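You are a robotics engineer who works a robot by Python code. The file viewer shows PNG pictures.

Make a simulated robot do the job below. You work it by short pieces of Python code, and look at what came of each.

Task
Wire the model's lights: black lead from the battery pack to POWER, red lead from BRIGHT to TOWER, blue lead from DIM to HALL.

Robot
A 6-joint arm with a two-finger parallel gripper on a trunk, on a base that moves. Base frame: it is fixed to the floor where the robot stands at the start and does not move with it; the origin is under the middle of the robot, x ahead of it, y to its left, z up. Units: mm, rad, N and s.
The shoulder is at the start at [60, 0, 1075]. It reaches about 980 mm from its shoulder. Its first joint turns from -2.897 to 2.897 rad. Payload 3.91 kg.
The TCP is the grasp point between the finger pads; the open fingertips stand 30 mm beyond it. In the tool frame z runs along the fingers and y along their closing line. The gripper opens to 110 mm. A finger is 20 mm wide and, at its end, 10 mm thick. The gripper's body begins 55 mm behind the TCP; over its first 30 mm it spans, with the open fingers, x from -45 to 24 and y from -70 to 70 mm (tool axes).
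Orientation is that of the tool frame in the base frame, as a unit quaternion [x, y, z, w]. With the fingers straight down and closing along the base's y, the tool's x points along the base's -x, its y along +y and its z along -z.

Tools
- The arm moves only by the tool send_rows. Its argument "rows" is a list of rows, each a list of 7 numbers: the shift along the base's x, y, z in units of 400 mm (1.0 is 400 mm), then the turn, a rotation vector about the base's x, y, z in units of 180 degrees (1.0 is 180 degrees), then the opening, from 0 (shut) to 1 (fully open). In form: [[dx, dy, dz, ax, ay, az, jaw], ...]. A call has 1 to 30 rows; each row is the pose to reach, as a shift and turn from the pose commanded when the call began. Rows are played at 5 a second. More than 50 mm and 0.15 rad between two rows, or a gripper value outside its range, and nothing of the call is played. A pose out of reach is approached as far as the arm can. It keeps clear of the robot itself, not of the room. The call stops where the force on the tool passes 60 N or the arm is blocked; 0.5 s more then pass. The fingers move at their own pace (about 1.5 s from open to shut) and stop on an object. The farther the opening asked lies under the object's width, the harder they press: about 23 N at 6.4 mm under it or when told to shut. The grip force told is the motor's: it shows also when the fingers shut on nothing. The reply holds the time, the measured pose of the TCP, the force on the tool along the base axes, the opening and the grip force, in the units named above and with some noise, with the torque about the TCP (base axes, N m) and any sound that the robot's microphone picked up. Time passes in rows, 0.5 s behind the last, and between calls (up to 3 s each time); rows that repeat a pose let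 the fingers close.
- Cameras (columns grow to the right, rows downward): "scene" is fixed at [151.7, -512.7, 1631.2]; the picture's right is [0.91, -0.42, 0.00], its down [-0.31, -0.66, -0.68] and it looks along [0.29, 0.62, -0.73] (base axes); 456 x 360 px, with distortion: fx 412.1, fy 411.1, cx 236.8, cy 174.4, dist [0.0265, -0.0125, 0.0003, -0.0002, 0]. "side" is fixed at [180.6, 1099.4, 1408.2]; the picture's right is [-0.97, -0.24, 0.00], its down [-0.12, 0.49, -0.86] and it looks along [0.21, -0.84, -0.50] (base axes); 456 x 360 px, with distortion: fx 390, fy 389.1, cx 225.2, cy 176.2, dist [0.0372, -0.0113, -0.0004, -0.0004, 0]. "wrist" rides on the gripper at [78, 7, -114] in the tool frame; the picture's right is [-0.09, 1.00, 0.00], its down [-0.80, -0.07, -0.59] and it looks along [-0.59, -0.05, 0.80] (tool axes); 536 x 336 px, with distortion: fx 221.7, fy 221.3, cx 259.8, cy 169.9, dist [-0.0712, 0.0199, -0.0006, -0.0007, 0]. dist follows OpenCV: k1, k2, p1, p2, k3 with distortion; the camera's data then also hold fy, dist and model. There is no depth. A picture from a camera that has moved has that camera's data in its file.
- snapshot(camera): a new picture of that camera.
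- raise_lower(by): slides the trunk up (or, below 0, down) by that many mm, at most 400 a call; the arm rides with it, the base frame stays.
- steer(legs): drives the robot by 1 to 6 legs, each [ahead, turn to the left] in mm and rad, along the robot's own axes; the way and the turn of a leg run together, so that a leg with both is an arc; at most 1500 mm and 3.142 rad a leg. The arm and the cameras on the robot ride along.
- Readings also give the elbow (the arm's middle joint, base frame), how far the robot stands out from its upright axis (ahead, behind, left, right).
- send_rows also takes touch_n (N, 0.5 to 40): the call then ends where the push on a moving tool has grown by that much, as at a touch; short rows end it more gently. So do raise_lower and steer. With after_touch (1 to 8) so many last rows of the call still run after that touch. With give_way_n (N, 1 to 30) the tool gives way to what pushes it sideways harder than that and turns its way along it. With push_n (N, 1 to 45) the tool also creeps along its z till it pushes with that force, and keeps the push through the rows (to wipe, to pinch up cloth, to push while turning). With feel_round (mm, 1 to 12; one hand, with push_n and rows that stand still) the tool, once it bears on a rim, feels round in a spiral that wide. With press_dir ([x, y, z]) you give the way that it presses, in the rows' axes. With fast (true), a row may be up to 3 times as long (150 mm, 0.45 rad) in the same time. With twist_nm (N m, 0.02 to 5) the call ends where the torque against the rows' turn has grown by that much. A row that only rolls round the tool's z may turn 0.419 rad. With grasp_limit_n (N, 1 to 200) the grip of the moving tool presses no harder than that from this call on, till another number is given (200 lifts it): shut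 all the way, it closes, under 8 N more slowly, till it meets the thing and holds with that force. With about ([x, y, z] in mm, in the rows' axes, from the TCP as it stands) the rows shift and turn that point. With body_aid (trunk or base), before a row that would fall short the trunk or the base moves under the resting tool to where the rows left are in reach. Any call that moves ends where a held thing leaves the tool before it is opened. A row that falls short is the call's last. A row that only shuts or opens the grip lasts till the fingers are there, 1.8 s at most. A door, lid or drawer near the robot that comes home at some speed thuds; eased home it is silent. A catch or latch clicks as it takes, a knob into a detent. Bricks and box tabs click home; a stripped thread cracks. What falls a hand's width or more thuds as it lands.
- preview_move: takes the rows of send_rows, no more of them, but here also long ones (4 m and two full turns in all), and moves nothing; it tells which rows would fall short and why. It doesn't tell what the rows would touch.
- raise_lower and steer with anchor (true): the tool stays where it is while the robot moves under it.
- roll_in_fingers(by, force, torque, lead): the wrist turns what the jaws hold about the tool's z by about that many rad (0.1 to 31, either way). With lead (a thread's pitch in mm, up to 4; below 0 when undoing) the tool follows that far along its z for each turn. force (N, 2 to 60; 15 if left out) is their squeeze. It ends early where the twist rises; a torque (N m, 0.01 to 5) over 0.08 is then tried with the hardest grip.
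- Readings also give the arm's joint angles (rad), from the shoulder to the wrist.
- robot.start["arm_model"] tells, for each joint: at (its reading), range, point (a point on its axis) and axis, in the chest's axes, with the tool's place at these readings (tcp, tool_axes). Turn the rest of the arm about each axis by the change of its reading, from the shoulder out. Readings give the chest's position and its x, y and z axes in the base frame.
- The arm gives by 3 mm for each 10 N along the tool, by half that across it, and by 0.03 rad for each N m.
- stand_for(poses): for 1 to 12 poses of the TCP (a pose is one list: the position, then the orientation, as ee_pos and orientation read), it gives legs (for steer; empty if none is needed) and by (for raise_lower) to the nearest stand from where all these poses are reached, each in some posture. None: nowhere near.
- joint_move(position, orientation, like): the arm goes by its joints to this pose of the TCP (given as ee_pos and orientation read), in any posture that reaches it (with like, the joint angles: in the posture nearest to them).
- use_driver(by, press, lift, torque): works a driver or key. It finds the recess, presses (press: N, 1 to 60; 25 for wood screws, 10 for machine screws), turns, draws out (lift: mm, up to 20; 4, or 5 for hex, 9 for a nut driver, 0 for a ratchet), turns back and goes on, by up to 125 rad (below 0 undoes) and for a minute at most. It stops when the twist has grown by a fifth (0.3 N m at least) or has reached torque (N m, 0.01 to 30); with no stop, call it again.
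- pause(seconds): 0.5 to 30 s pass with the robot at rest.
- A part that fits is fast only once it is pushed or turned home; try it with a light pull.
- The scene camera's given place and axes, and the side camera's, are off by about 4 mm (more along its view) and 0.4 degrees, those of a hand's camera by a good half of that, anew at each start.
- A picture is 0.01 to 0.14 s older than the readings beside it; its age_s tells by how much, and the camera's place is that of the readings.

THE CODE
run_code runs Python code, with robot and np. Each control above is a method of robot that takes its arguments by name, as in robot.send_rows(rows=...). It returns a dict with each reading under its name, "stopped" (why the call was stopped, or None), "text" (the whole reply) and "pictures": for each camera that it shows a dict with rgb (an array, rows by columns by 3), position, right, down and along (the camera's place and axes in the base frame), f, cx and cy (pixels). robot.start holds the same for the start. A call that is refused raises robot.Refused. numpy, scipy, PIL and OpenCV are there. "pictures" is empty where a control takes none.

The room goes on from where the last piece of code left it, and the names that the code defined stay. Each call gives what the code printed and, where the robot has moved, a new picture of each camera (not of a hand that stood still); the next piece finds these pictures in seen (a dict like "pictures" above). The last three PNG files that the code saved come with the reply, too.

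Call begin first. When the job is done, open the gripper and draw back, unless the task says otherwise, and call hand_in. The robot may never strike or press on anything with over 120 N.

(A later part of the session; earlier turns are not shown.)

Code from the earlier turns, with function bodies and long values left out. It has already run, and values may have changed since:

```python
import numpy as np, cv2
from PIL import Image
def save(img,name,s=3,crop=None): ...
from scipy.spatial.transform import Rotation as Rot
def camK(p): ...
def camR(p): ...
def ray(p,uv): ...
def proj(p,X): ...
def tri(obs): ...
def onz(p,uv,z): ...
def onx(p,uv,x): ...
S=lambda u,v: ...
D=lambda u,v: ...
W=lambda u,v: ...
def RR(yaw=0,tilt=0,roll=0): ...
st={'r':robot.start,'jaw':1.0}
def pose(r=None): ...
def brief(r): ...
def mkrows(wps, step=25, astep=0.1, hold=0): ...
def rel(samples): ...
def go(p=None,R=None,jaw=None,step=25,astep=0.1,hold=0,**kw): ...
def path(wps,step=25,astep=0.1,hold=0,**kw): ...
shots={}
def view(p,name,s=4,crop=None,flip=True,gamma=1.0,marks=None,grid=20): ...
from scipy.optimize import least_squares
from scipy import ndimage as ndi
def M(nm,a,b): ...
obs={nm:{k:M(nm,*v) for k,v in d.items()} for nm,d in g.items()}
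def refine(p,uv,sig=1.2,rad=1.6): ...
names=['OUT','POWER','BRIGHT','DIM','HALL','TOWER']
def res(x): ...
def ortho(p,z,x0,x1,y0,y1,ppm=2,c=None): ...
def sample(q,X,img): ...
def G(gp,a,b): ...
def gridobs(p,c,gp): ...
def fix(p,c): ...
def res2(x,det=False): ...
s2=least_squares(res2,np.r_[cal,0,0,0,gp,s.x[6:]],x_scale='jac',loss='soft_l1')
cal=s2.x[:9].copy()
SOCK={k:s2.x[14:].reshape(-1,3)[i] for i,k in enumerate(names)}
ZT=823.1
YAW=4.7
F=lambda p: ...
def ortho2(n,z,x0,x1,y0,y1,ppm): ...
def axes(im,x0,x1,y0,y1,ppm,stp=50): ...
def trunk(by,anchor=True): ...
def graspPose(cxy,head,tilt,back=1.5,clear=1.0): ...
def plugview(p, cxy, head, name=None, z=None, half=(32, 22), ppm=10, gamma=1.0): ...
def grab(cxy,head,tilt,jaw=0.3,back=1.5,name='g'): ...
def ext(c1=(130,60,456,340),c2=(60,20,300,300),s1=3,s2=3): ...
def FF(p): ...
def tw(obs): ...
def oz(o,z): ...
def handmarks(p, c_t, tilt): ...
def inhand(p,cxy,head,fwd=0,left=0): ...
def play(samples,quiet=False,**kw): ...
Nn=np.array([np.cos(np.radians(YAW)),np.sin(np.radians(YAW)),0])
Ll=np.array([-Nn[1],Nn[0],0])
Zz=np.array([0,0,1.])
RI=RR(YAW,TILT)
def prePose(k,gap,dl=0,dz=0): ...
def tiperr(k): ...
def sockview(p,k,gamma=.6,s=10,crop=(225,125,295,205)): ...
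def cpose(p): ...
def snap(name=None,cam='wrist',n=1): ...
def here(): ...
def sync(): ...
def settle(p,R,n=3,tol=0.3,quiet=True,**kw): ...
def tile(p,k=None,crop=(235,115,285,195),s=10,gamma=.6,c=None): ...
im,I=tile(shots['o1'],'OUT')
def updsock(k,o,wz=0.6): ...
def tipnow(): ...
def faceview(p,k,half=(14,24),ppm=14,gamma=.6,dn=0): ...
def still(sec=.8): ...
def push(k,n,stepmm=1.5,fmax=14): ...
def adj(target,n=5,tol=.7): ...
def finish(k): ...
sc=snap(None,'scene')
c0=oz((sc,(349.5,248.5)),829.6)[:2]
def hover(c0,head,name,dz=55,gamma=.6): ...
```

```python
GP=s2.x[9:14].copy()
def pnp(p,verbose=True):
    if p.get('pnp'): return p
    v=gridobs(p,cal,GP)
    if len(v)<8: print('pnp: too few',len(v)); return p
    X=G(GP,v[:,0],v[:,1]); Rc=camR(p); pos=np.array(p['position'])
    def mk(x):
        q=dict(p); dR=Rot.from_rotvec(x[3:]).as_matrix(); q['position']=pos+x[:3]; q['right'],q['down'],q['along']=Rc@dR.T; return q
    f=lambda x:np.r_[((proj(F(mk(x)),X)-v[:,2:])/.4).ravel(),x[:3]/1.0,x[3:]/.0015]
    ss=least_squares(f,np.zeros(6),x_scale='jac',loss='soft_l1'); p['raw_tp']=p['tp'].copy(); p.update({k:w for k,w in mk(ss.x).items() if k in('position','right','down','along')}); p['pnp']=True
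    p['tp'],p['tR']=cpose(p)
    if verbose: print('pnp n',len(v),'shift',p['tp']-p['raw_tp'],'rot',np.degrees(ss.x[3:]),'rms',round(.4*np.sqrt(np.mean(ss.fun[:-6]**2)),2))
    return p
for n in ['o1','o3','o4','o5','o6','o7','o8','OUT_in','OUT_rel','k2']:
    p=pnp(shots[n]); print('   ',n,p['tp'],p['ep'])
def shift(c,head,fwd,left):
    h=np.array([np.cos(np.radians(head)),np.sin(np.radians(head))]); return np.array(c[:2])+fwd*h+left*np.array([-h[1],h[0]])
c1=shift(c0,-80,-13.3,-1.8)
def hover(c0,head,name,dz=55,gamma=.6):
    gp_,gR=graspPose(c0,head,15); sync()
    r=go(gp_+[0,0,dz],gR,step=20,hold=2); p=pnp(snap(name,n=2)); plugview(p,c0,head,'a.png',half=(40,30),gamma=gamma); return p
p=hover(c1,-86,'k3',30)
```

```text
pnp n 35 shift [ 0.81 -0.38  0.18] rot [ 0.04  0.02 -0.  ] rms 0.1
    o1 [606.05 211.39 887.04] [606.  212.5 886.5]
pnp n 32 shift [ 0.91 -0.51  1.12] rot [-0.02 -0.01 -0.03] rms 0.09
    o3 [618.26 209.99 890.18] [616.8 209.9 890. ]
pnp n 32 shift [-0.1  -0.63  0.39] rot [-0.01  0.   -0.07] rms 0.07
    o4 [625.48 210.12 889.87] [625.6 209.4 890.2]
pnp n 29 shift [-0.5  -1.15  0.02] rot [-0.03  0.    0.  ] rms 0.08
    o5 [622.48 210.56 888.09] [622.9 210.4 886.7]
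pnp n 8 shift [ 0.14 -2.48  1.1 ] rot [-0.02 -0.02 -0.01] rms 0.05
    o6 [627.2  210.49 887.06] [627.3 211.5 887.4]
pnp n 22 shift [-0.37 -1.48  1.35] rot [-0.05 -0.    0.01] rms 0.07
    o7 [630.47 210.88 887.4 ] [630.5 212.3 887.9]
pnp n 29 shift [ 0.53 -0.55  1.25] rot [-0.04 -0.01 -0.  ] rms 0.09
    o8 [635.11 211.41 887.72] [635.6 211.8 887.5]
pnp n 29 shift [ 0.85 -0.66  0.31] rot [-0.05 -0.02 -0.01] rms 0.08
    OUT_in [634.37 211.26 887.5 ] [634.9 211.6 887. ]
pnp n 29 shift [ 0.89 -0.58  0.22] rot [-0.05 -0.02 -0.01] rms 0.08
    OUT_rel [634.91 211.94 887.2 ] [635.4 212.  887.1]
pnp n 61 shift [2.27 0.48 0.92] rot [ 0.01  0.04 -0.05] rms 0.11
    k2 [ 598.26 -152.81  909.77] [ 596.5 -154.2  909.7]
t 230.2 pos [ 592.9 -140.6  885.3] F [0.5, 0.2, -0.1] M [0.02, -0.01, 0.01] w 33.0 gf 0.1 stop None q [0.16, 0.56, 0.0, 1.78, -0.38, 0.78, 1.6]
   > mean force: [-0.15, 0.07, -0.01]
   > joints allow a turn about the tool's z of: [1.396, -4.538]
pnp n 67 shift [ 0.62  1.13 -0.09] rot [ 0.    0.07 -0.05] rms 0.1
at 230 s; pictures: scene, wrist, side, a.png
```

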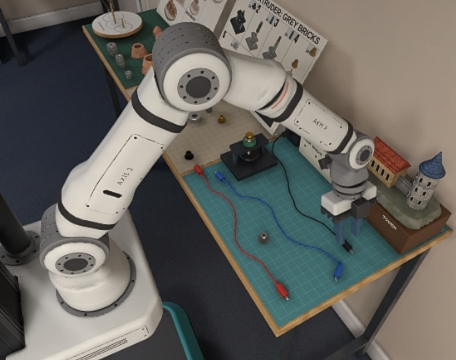

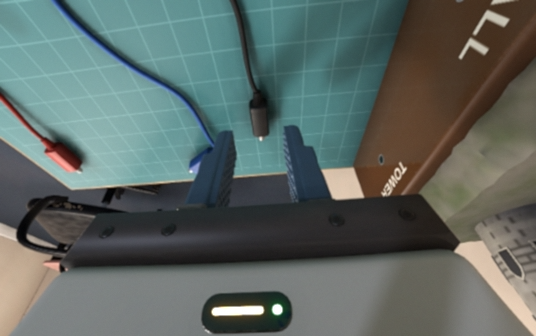

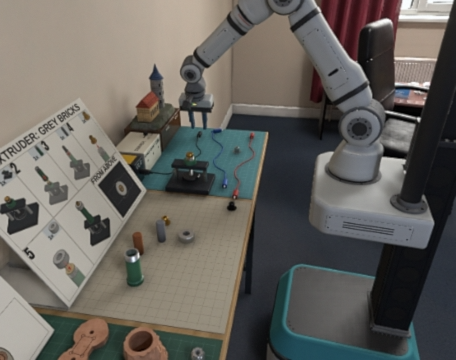

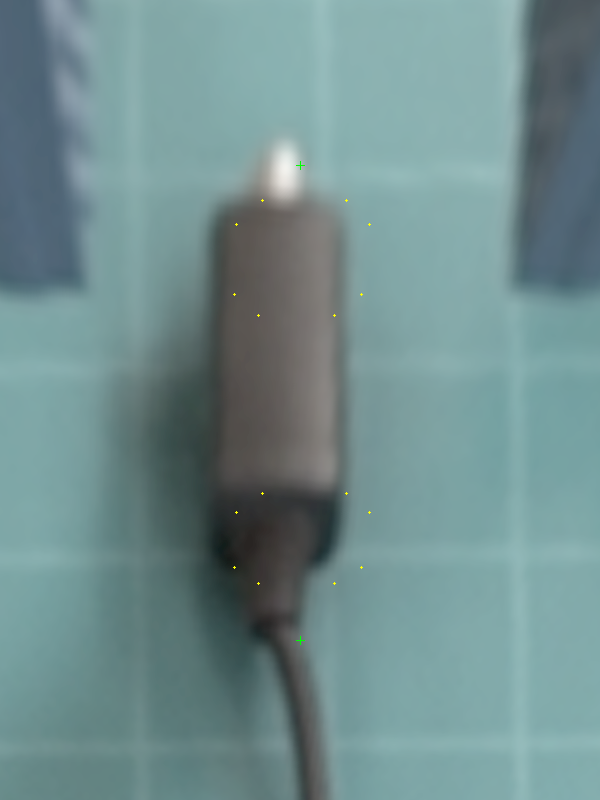

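```python
for n in ['w1','w2','w3','w4','w5','w6','w7','w8','w9','v1','OUT_done','o0','o2']: pnp(shots[n],False)
ob2={k:[(n,obs[n][k]) for n in obs if k in obs[n]] for k in names}
for k in ('POWER','BRIGHT','DIM'):
    for n in ['o1','o3','o4','o8','OUT_done']:
        ob2[k].append((n,refine(shots[n],proj(F(shots[n]),SOCK[k]),1.8,3)))
ob2['OUT']+=[('o1',I(238,140)[1]),('v1',refine(shots['v1'],proj(F(shots['v1']),SOCK['OUT']),1.1,2))]
for k in names:
    X,e=tri([(F(shots[n]),uv) for n,uv in ob2[k]]); print(k,SOCK[k],X,e); SOCK[k]=X
def rearview(p,c,h,ppm=20,half=12,gamma=.6):
    l=np.array([-h[1],h[0],0]); a=half-np.arange(2*half*ppm)/ppm; AA,BB=np.meshgrid(a,a,indexing='ij')
    im,_,_=sample(F(p),c+AA[...,None]*Zz+BB[...,None]*l,p['rgb']); im=np.ascontiguousarray((255*(im/255.)**gamma).astype(np.uint8))
    for z in (-6.5,0,6.5):
        for y in (-6.5,0,6.5): cv2.drawMarker(im,(int((half-y)*ppm),int((half-z)*ppm)),(255,255,0),cv2.MARKER_CROSS,7,1)
    return im
h=np.array([np.cos(np.radians(-86)),np.sin(np.radians(-86)),0]); c2=shift(c1,-86,0,2.3)
Image.fromarray(np.vstack([np.hstack([rearview(shots[n],SOCK['OUT']-28*Nn,Nn) for n in('OUT_rel','OUT_done')]),np.hstack([rearview(shots[n],np.r_[c2,ZT+6.5]-14*h,h) for n in('k3','k2')])])).save('a.png')
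Image.fromarray(np.hstack([plugview(shots[n],(SOCK['OUT']-14*Nn)[:2],YAW,z=SOCK['OUT'][2],gamma=.45) for n in('OUT_rel','OUT_done')])).save('b.png')
```

```text
OUT [655.23 212.75 862.81] [655.7  212.44 862.98] [0.0, 0.2, 0.1, 0.2, 0.2]
POWER [661.01 146.13 863.17] [660.98 146.06 863.33] [0.1, 0.7, 0.1, 0.1, 0.2, 0.1, 0.1, 0.0, 0.2, 0.1]
BRIGHT [664.6   98.16 863.21] [664.94  98.49 863.22] [0.3, 0.1, 0.0, 0.1, 0.1, 0.1, 0.2, 0.0, 0.1]
DIM [668.64  50.77 863.56] [668.88  50.87 863.2 ] [0.1, 0.2, 0.2, 0.1, 0.1, 0.1, 0.1, 0.2, 0.1, 0.3, 0.2]
HALL [677.67 -60.26 863.32] [678.14 -60.18 862.93] [0.3, 0.3, 0.4, 0.2, 0.1, 0.1]
TOWER [ 687.05 -165.04  862.8 ] [ 687.08 -164.68  862.68] [0.7, 0.0, 0.4, 0.1, 0.4]
at 230 s; pictures: a.png, b.png
```

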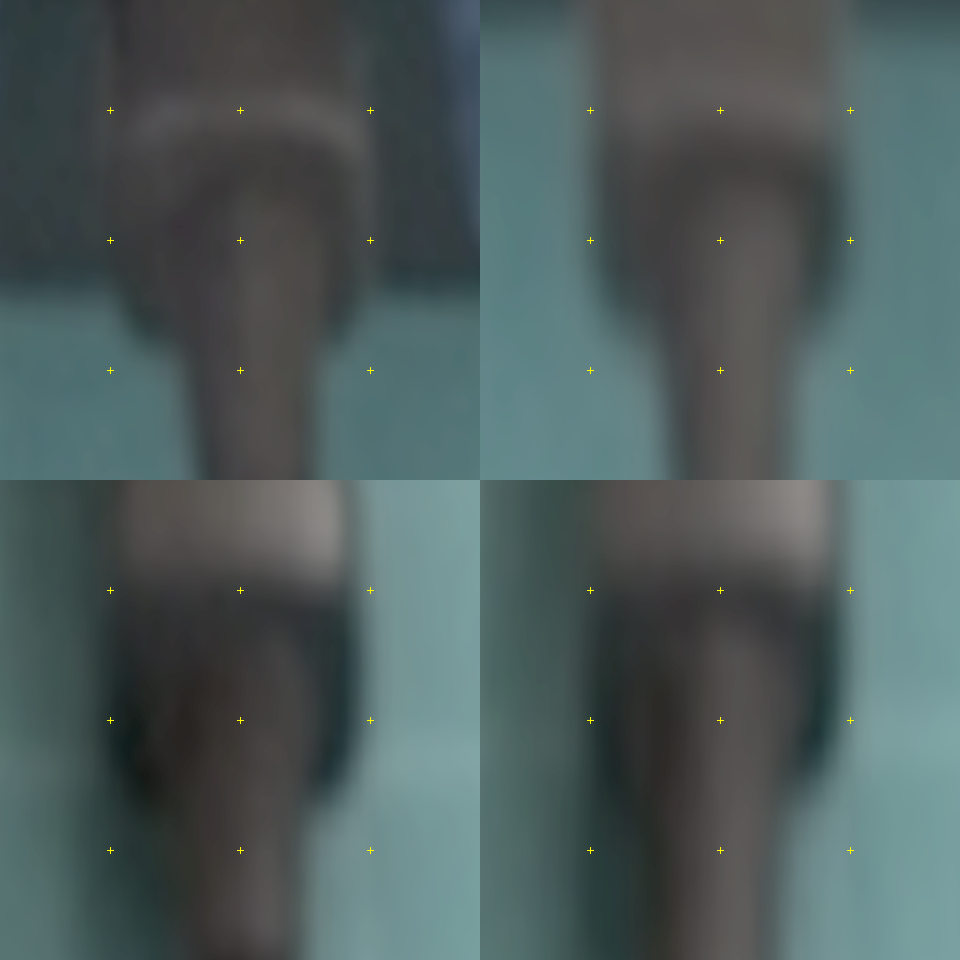

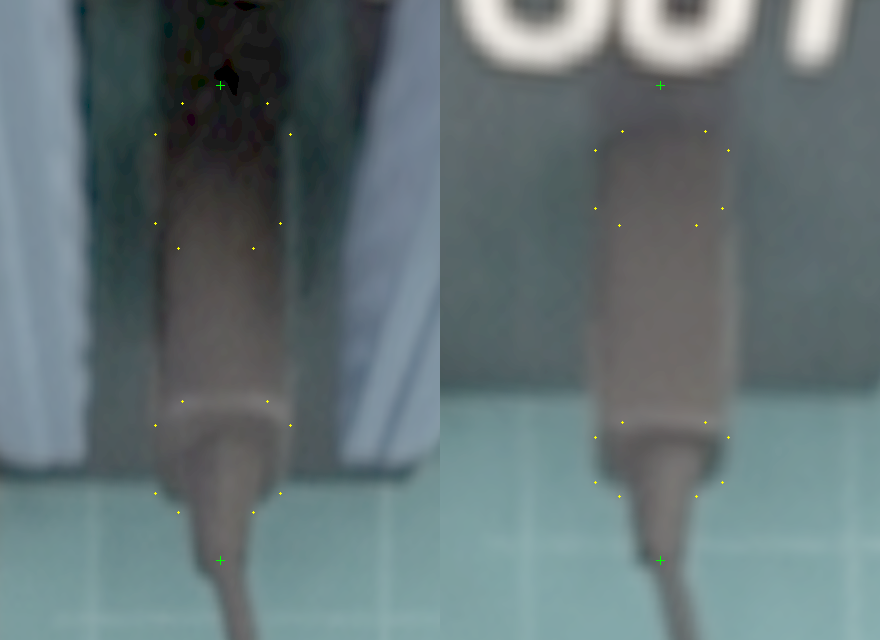

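```python
HP=6.0
def here():
    p=pnp(snap(),False); st['last']=p; return p['tp'].copy(),p['tR'].copy()
def grab(cxy,head,tilt=15,jaw=0.3,back=1.5,name='g'):
    gp_,gR=graspPose(cxy,head,tilt,back); gp_=gp_+0.8*gR[:,1]   # fingers' middle lies 0.8 mm off the camera-derived axis
    sync(); r=go(gp_+[0,0,12],gR,jaw,step=8,hold=1,touch_n=4,quiet=True)
    if r['stopped']: return r
    sync(); r=go(gp_,gR,step=2.5,hold=1,touch_n=3,quiet=True)
    if r['stopped']: return r
    settle(gp_,gR,n=2,tol=.5,quiet=False); print('force',still(.6))
    pnp(snap(name+'_pre'))
    r=go(None,None,0.0,hold=3)
    pnp(snap(name+'_shut',n=2))
    return r
c3=shift(c2,-86,1.1,0.3)
r=grab(c3,-86.5,name='kR')
def showgrab(name,c,head,gamma=.6):
    Image.fromarray(np.hstack([plugview(shots[name+s_],c,head,gamma=gamma) for s_ in ('_pre','_shut')])).save('a.png')
showgrab('kR',c3,-86.5); print(inhand(shots['kR_shut'],c3,-86.5))
```

```text
code8:7: RuntimeWarning: overflow encountered in cast
  return cv2.remap(img,u.astype(np.float32),v.astype(np.float32),cv2.INTER_CUBIC),u,v
settled, error [-0.17  0.28  0.09] [-0.24  0.04 -0.04]
force [ 0.02  0.26 -0.09]
pnp n 57 shift [ 1.25 -0.38 -0.1 ] rot [ 0.04  0.08 -0.08] rms 0.11
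t 235.4 pos [ 594.3 -141.2  853.3] F [0.0, -0.4, 0.0] M [-0.02, -0.03, 0.03] w 13.0 gf 22.8 stop None q [0.16, 0.61, 0.0, 1.79, -0.4, 0.72, 1.64]
   > mean force: [-0.18, -0.14, 0.24]
   > joints allow a turn about the tool's z of: [1.222, -4.538]
pnp n 59 shift [ 1.25 -0.41 -0.1 ] rot [ 0.05  0.09 -0.09] rms 0.1
[-2.14 -0.41 26.19]
at 235 s; pictures: scene, wrist, side, a.png
```

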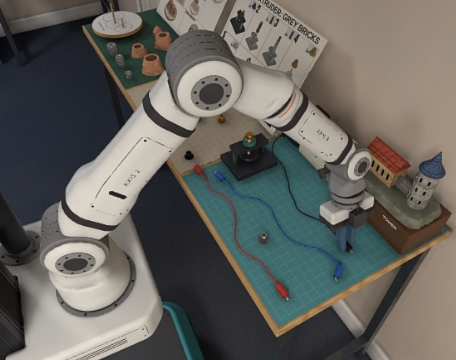

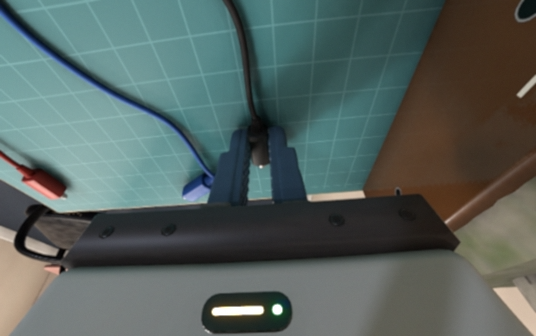

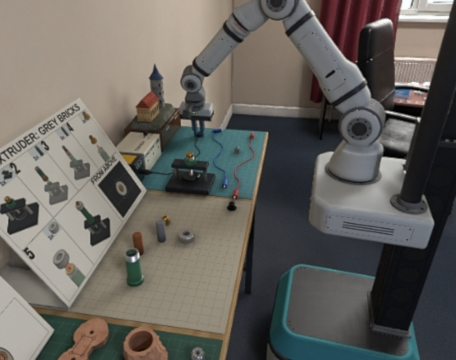

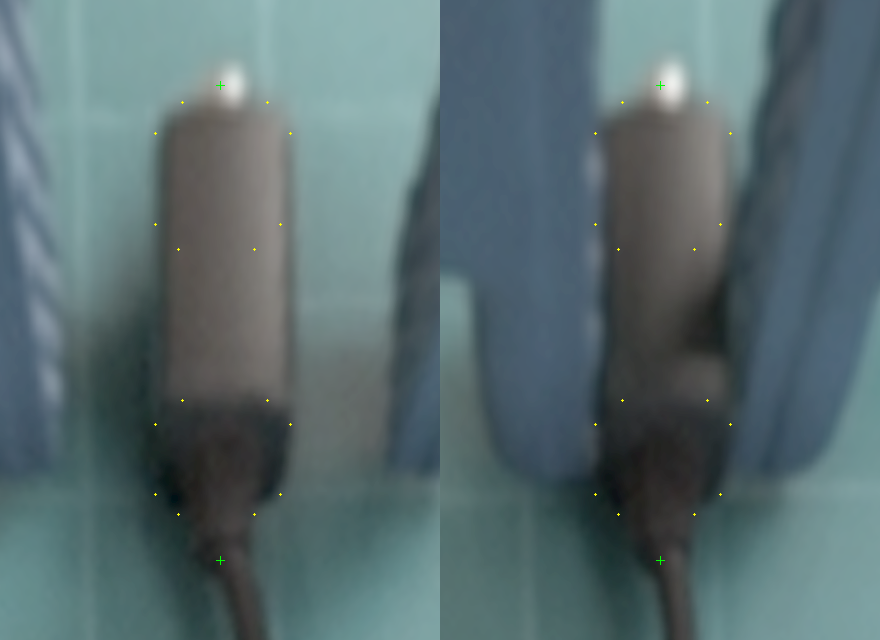

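```python
ct=inhand(shots['kR_shut'],c3,-86.5,0,-0.3); print(ct); sync()
r=path([([594,-135,890],None,None),([596,-80,950],RR(-65,15),None),([604,20,985],RR(-30,15),None),([610,110,965],RR(0,15),None),(prePose('POWER',14,0,35),RI,None)],step=10,astep=0.06,hold=1)
def present(k,gap=14):
    sync(); r=go(prePose(k,gap),RI,step=4,hold=1,touch_n=3,quiet=True)
    if r['stopped']: return
    settle(prePose(k,gap),RI,n=2,tol=.5,quiet=False); print('force',still(.6),'tip',tiperr(k))
    p=pnp(snap(k+'_pre',n=2)); return p
p=present('POWER')
Image.fromarray(np.hstack([tile(shots['kR_shut'])[0],tile(p,'POWER')[0]])).save('c.png')
A,B=ext((190,60,400,300),(100,60,260,220),4,5)
```

```text
[-2.14 -0.71 26.19]
t 244.3 pos [614.5 142.6 923.1] F [-0.4, 0.2, 0.2] M [-0.01, -0.01, -0.02] w 13.1 gf 23.1 stop None q [-0.27, 0.47, 0.0, 1.81, -0.09, 0.61, 0.26]
   > joints allow a turn about the tool's z of: [2.618, -3.142]
settled, error [-0.37 -0.34 -0.62] [ 0.27 -0.14  0.11]
force [-0.08  0.22 -0.22] tip [-14.51  -0.6   -0.27]
pnp n 52 shift [0.55 0.06 0.42] rot [-0.08  0.01 -0.  ] rms 0.09
at 248 s; pictures: scene, wrist, side, c.png, a.png, b.png
```

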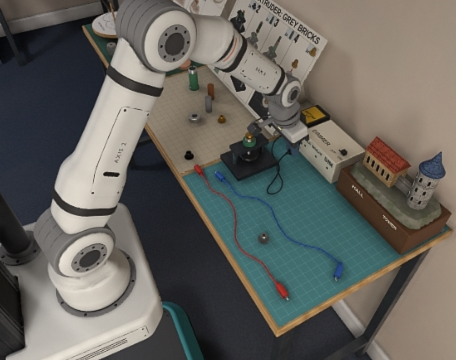

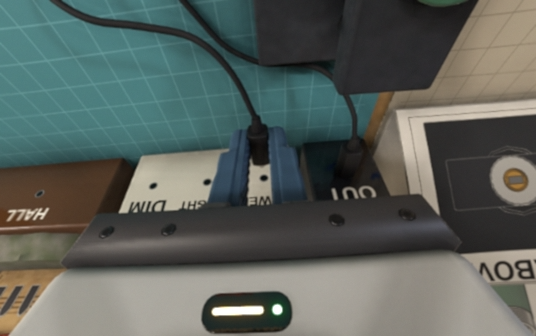

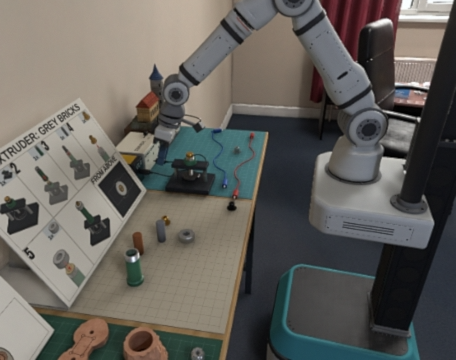

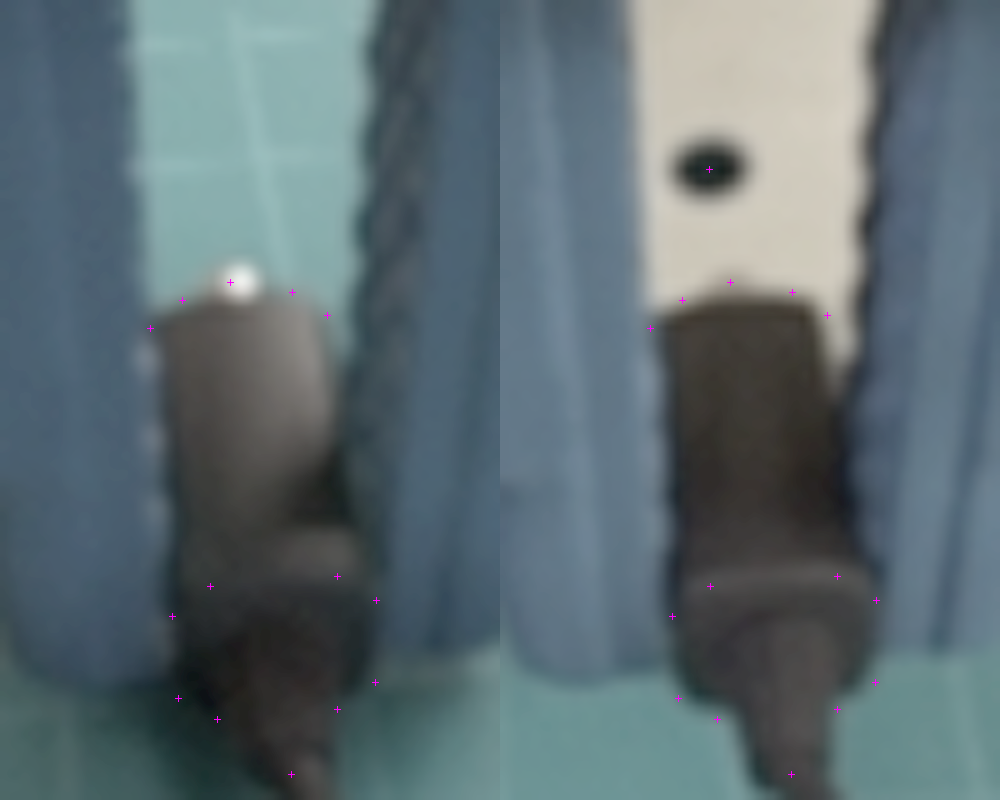

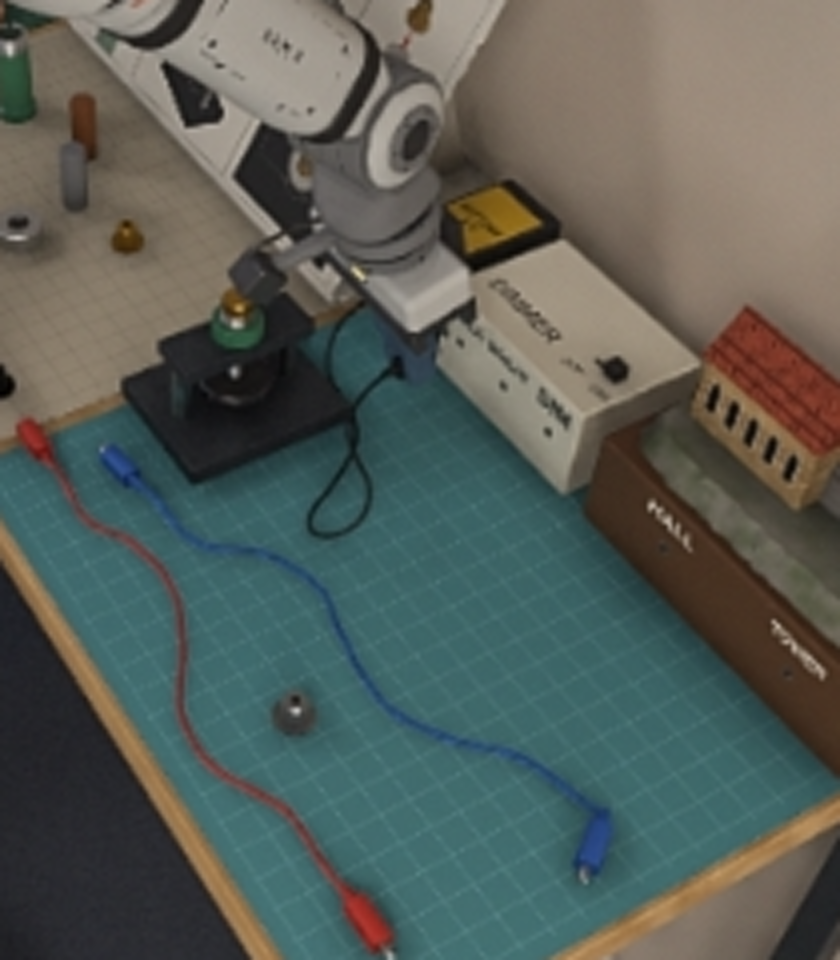

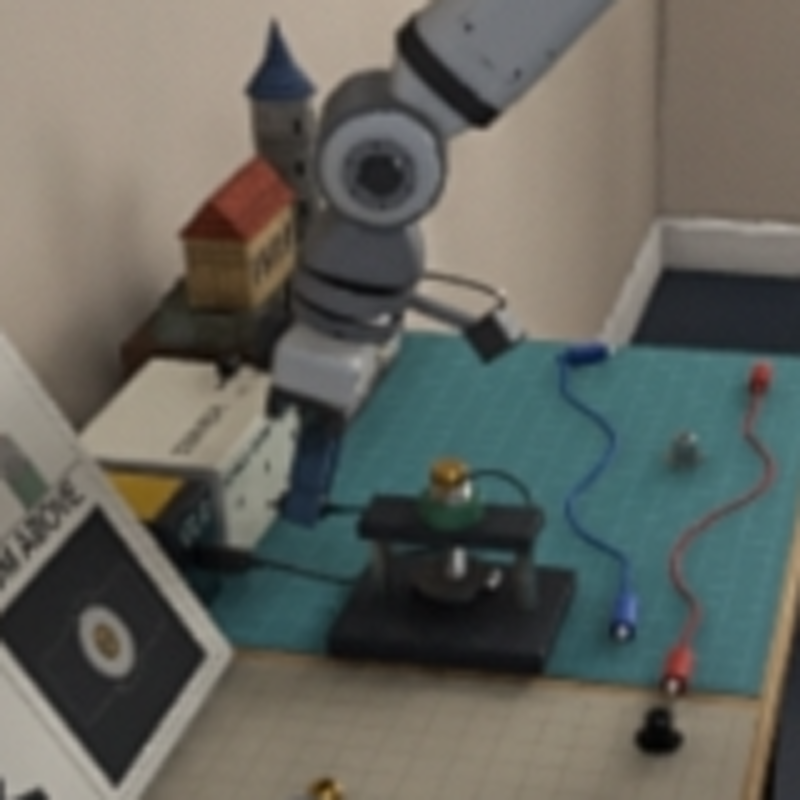

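```python
def enter(k):
    sync(); r=go(prePose(k,3),RI,step=2.5,hold=1,touch_n=2.5,quiet=True)
    if r['stopped']: return
    settle(prePose(k,3),RI,n=2,tol=.4,quiet=False); snap(k+'_3')
    r=go(prePose(k,-4),RI,step=0.7,touch_n=3,quiet=True); f=still(.6); e=tiperr(k); print('force',f,'tip',e)
    if r['stopped']: sync()
    p=pnp(snap(k+'_touch',n=2),False)
    Image.fromarray(np.hstack([faceview(shots[k+'_pre'],k),faceview(p,k),cv2.resize(tile(p,k)[0],(420,672))])).save('a.png')
    return f,e
enter('POWER')
```

```text
settled, error [-0.73 -0.48  0.27] [ 0.25 -0.05  0.12]
t 253.9 pos [629.1 143.4 886.6] F [0.3, 1.0, -1.8] M [-0.01, 0.06, 0.03] w 13.0 gf 23.1 stop stopped in row 10: the force on the tool changed by as much as was asked; the commanded pose now lies on the row's line, as far along as the tool got q [-0.26, 0.55, 0.0, 1.78, -0.09, 0.56, 0.26]
   > joints allow a turn about the tool's z of: [2.618, -3.142]
   > stopped in row 10: the force on the tool changed by as much as was asked; the commanded pose now lies on the row's line, as far along as the tool got
force [ 0.06  0.08 -2.03] tip [ 1.87 -0.25 -0.94]
at 254 s; pictures: scene, wrist, side, a.png
```

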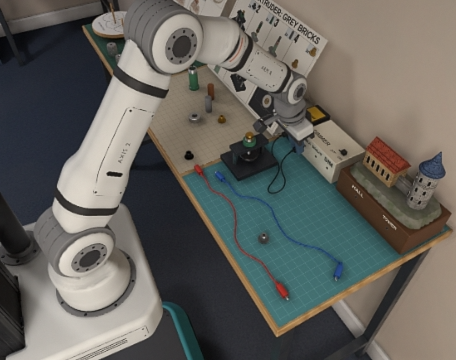

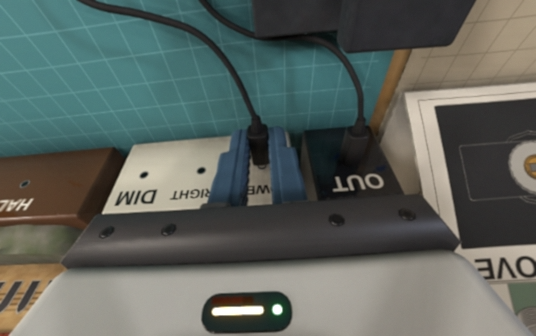

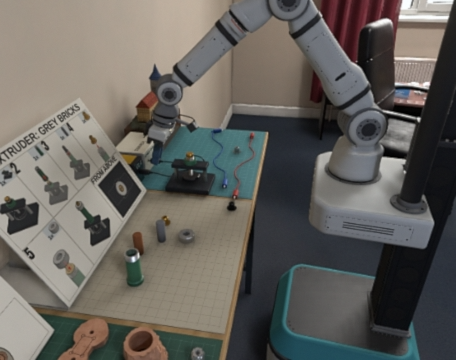

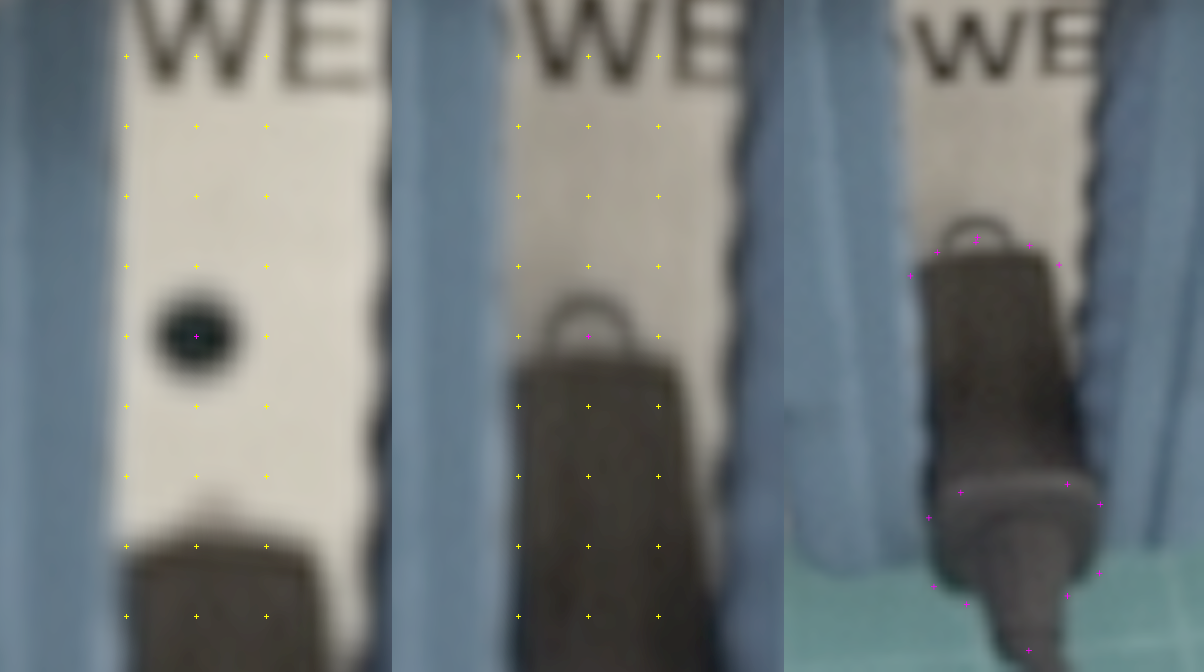

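```python
push('POWER',11,fmax=15)
p=pnp(snap('POWER_home',n=2),False)
Image.fromarray(np.hstack([faceview(p,'POWER'),cv2.resize(tile(p,'POWER')[0],(420,672))])).save('a.png')
```

```text
0 f [-1.32  1.27 -2.27] tip [ 2.42 -0.28 -0.79] ee [630.5, 143.5, 887.8] 13.0 []
1 f [-2.79 -0.71 -0.17] tip [ 3.36 -0.2  -1.  ] ee [631.8, 143.8, 887.8] 13.0 []
2 f [-5.2   0.51 -0.18] tip [ 4.47 -0.28 -1.  ] ee [633.0, 144.4, 887.6] 13.0 []
3 f [-5.33  0.61  0.29] tip [ 5.09 -0.26 -0.96] ee [633.9, 142.7, 887.2] 13.0 []
4 f [-8.43 -0.22  0.84] tip [ 5.99 -0.25 -0.94] ee [634.2, 144.5, 888.1] 13.0 []
5 f [-10.32  -1.57   1.05] tip [ 6.51 -0.24 -0.98] ee [634.3, 144.0, 887.1] 13.0 []
6 f [-11.05   0.56   0.77] tip [ 7.05 -0.25 -1.08] ee [634.8, 143.9, 887.2] 13.0 []
7 f [-8.87 -0.4  -1.54] tip [ 9.98 -0.27 -1.11] ee [638.3, 144.1, 886.7] 13.0 ['heard: snap']
8 f [-9.97 -0.12 -2.  ] tip [10.9  -0.26 -1.01] ee [639.5, 145.2, 887.2] 13.0 []
9 f [-13.89  -1.66   0.34] tip [10.91 -0.26 -1.01] ee [639.5, 145.3, 887.2] 13.0 []
10 f [-18.97  -0.89   0.59] tip [10.97 -0.26 -1.11] ee [639.6, 145.3, 887.3] 13.0 []
at 273 s; pictures: scene, wrist, side, a.png
```

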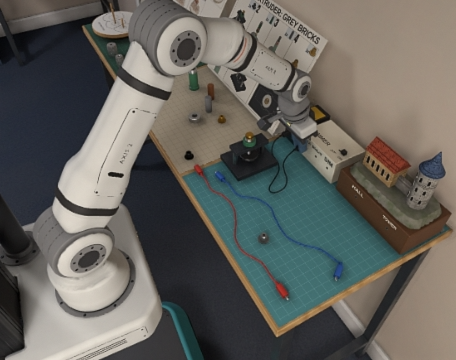

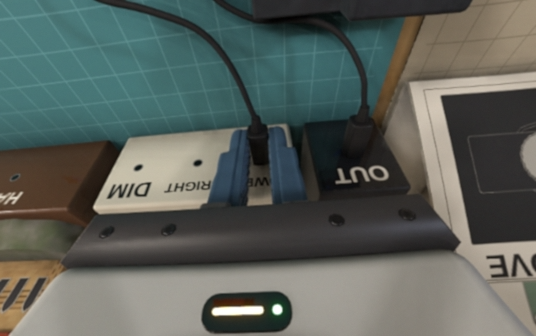

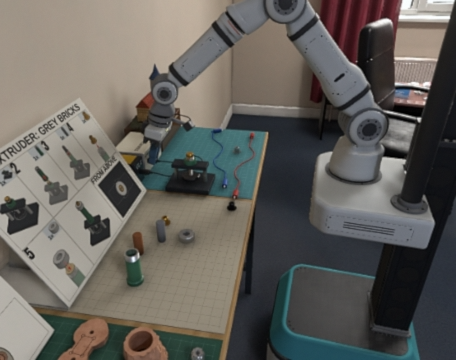

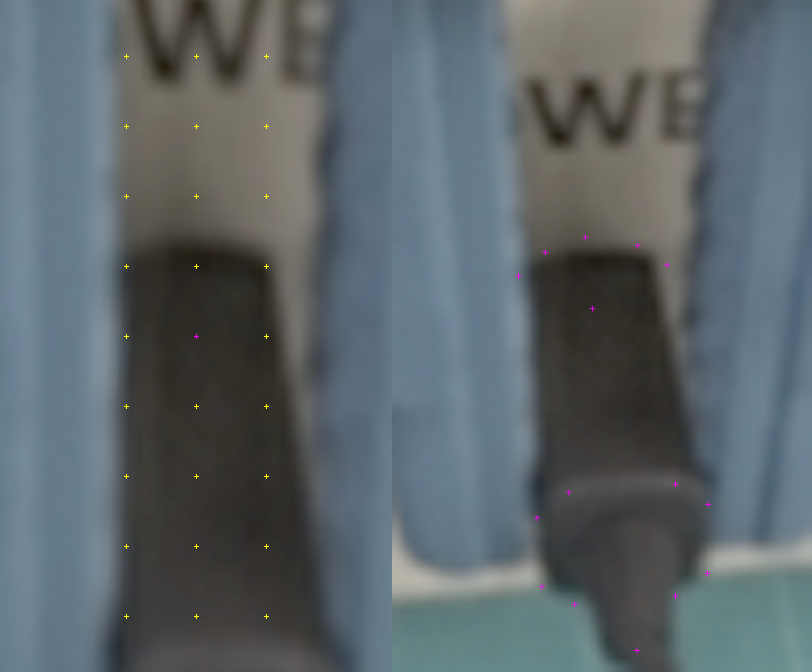

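```python
p=finish('POWER')
view(p,'b.png',4,(150,20,400,200),gamma=.7)
r=path([([600,120,1010],None,0.3),([400,150,1000],RR(95,15),None)],step=25,astep=0.12)
c0=np.array([376.,213.]); p=hover(c0,95,'r1',45,gamma=.9)
```

```text
pull [-1.09 -0.02  0.69] [10.98 -0.28 -1.02] [639.2, 145.2, 886.8]
rest [-0.58 -0.35  0.54] [10.99 -0.29 -1.03] [639.2, 145.2, 886.9]
t 289.9 pos [639.5 144.5 886. ] F [0.3, -0.1, 0.1] M [-0.02, -0.01, 0.01] w 26.9 gf 0.1 stop None q [-0.26, 0.57, 0.0, 1.75, -0.09, 0.57, 0.25]
   > mean force: [-0.47, -0.05, 0.23]
   > joints allow a turn about the tool's z of: [2.618, -3.142]
t 292.5 pos [632.6 144.9 956.6] F [0.3, -0.6, 0.7] M [-0.02, -0.03, -0.02] w 26.9 gf 0.1 stop None q [-0.26, 0.46, 0.0, 1.71, -0.07, 0.71, 0.23]
   > joints allow a turn about the tool's z of: [2.793, -3.142]
t 296.3 pos [ 400.9  149.8 1000.1] F [0.1, -0.4, 0.2] M [-0.01, 0.01, -0.01] w 32.8 gf 0.1 stop None q [-0.27, 0.01, 0.0, 2.21, 0.33, 0.9, -1.59]
   > joints allow a turn about the tool's z of: [4.538, -1.396]
t 298.0 pos [375.7 204.4 899. ] F [0.1, -0.5, -0.7] M [-0.01, 0.01, 0.0] w 32.8 gf 0.0 stop None q [-0.44, 0.19, 0.0, 2.34, 0.46, 0.57, -1.6]
   > mean force: [0.36, 0.72, -0.28]
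   > joints allow a turn about the tool's z of: [4.538, -1.396]
pnp: too few 3
at 298 s; pictures: scene, wrist, side, b.png, a.png
```

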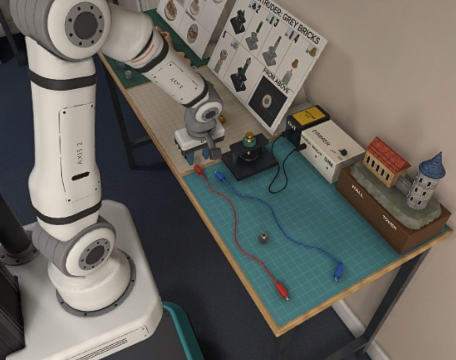

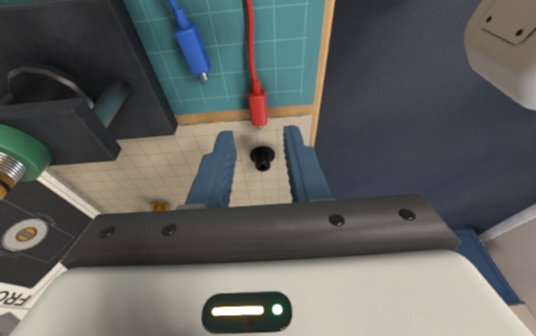

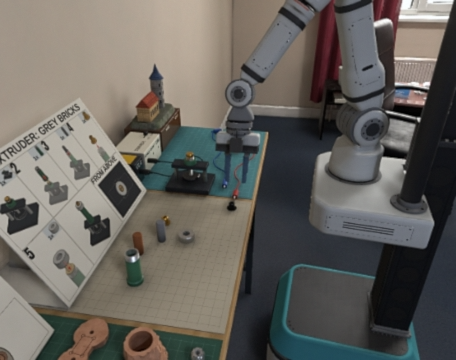

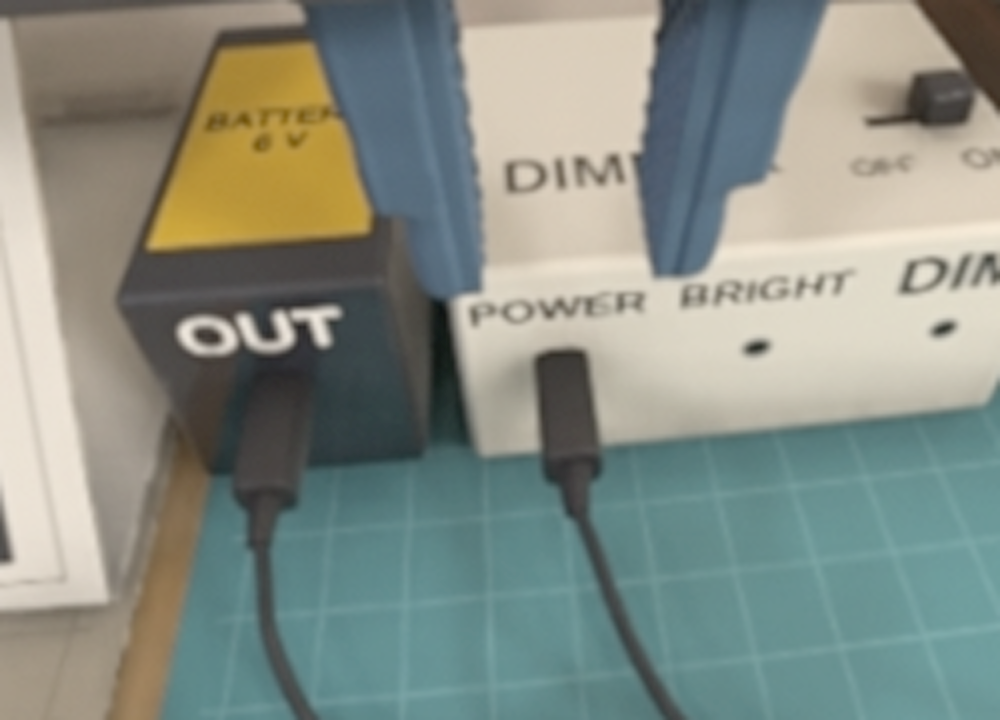

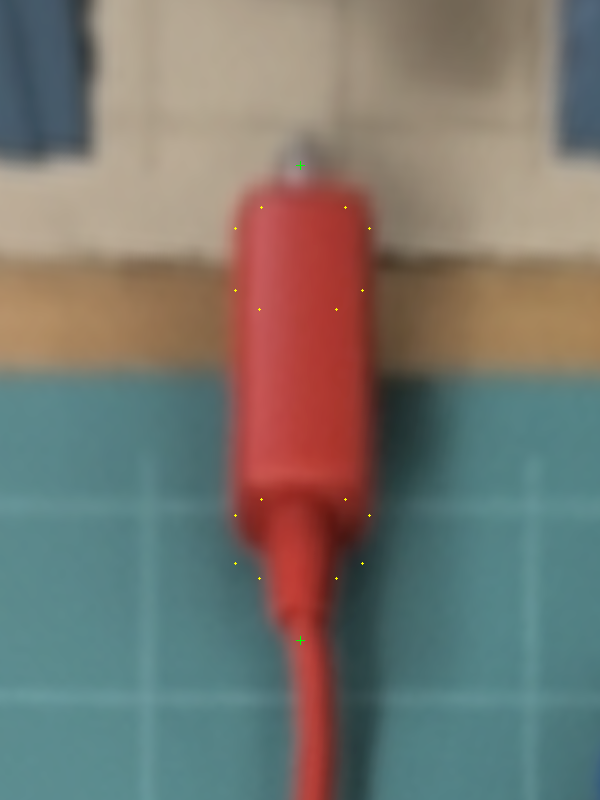

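```python
HP=7.0
def gridobs(p,c,gp):
    q=fix(p,c); out=[]; t=np.arange(-.35,.351,.0125); da,db=np.meshgrid(t,t,indexing='ij'); img=p['rgb'].astype(np.float32)
    ij=np.array([(i,j) for i in range(-14,4) for j in range(-12,13)],float); Xc=G(gp,ij[:,0],ij[:,1])
    Y=(Xc-q['position'])@camR(q).T; ok0=(Y[:,2]>30)&(np.abs(Y[:,0])<1.4*Y[:,2])&(Y[:,1]>-.9*Y[:,2])&(Y[:,1]<.2*Y[:,2])
    for i,j in ij[ok0]:
            X=G(gp,i+da,j+db); im,u,v=sample(q,X,img)
            if u.min()<2 or u.max()>533 or v.min()<2 or v.max()>200: continue
            r_,g_,b_=im[...,0],im[...,1],im[...,2]
            if not((g_>r_*1.15)&(np.abs(g_-b_)<18)).all(): continue
            gi=im.mean(2); ok=True; d=[]
            for ax in (1,0):
                pr=gi.mean(ax); pr=pr-np.polyval(np.polyfit(t,pr,1),t); pr=ndi.gaussian_filter1d(pr,2); k=pr.argmax()
                if abs(t[k])>.2 or pr[k]<2.0: ok=False;break
                w=np.clip(pr-pr[k]*.4,0,None)*(np.abs(t-t[k])<.15); d.append((w*t).sum()/w.sum())
            if ok: out.append((i,j,*proj(q,G(gp,np.array(i+d[0]),np.array(j+d[1])))))
    return np.array(out)
old=shots['r1']['tp'].copy(); p=pnp(shots['r1']); d=p['tp']-old
c1=shift(c0,95,1.7,-0.3)+d[:2]; print(c1)
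plugview(p,c1,95,'b.png',gamma=.9)
r=grab(c1,95,name='rL'); showgrab('rL',c1,95,.9); print(inhand(shots['rL_shut'],c1,95))
```

```text
pnp n 13 shift [ 0.3  -1.81 -0.23] rot [-0.02 -0.   -0.02] rms 0.08
[376.45 212.91]
settled, error [-0.38  0.03  0.32] [-0.02  0.23 -0.18]
force [-0.05 -0.05  0.28]
pnp n 15 shift [ 0.25 -1.82  0.19] rot [-0.   -0.02 -0.  ] rms 0.08
t 303.4 pos [375.5 203.6 854. ] F [-0.4, 0.1, -0.2] M [-0.04, 0.0, 0.0] w 13.0 gf 23.3 stop None q [-0.44, 0.29, 0.0, 2.38, 0.62, 0.45, -1.77]
   > mean force: [0.01, -0.07, -0.02]
   > joints allow a turn about the tool's z of: [4.712, -1.222]
pnp n 16 shift [ 0.17 -1.92  0.73] rot [-0.01 -0.01 -0.02] rms 0.09
[-2.07 -1.48 25.5 ]
at 303 s; pictures: scene, wrist, side, b.png, a.png
```

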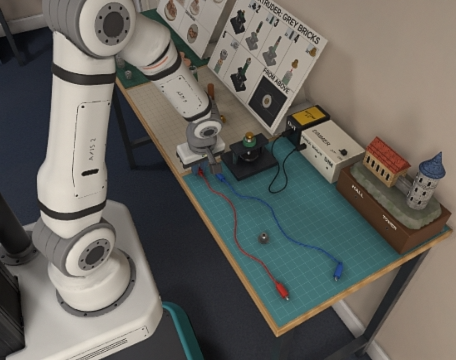

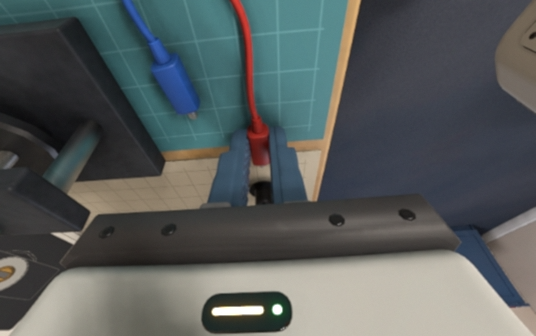

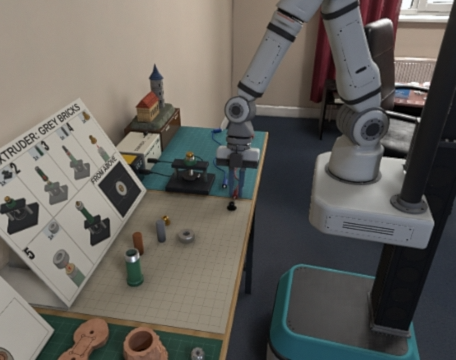

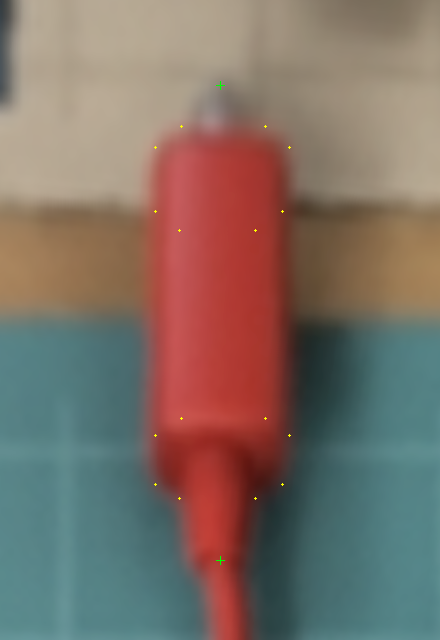

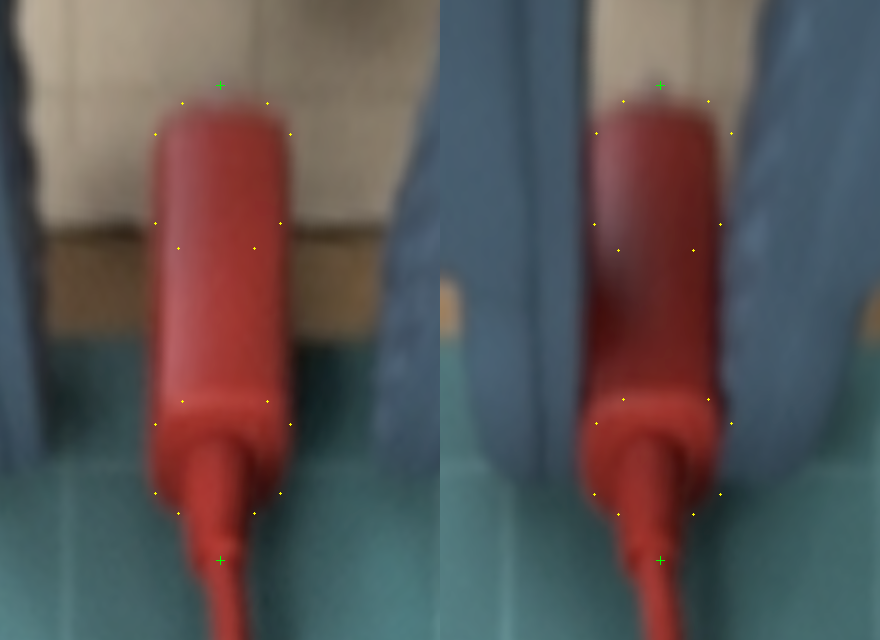

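```python
ct=inhand(shots['rL_shut'],c1,95,0,0.85); print(ct); sync()
r=path([([376,200,900],None,None),([378,170,980],None,None),([381,110,1070],None,None),([386,20,1150],None,None),([392,-80,1205],None,None),([396,-135,1238],None,None),([400,-150,1290],None,None)],step=11,hold=3)
trunk(80)
r=path([([590,-150,1285],None,None)],step=9,hold=8)
A,B=ext((130,0,456,340),(60,0,300,300))
```

```text
[-2.06 -0.63 25.5 ]
t 315.8 pos [ 398.4 -150.5 1290.8] F [0.4, 0.5, 0.2] M [0.02, -0.03, -0.03] w 13.0 gf 22.7 stop None q [0.53, 0.01, 0.0, 1.4, 0.22, 1.88, -2.13]
   > mean force: [-0.26, -0.04, -0.11]
   > joints allow a turn about the tool's z of: [5.061, -0.873]
chest [0.2, -0.2, 1070.5] None
t 323.7 pos [ 590.1 -149.6 1284.9] F [0.0, -0.6, -0.1] M [0.04, -0.01, -0.01] w 13.0 gf 22.4 stop None q [0.36, 0.45, 0.0, 1.04, 0.24, 1.77, -1.98]
   > mean force: [-0.16, -0.04, -0.05]
   > joints allow a turn about the tool's z of: [4.887, -0.873]
at 324 s; pictures: scene, wrist, side, a.png, b.png
```

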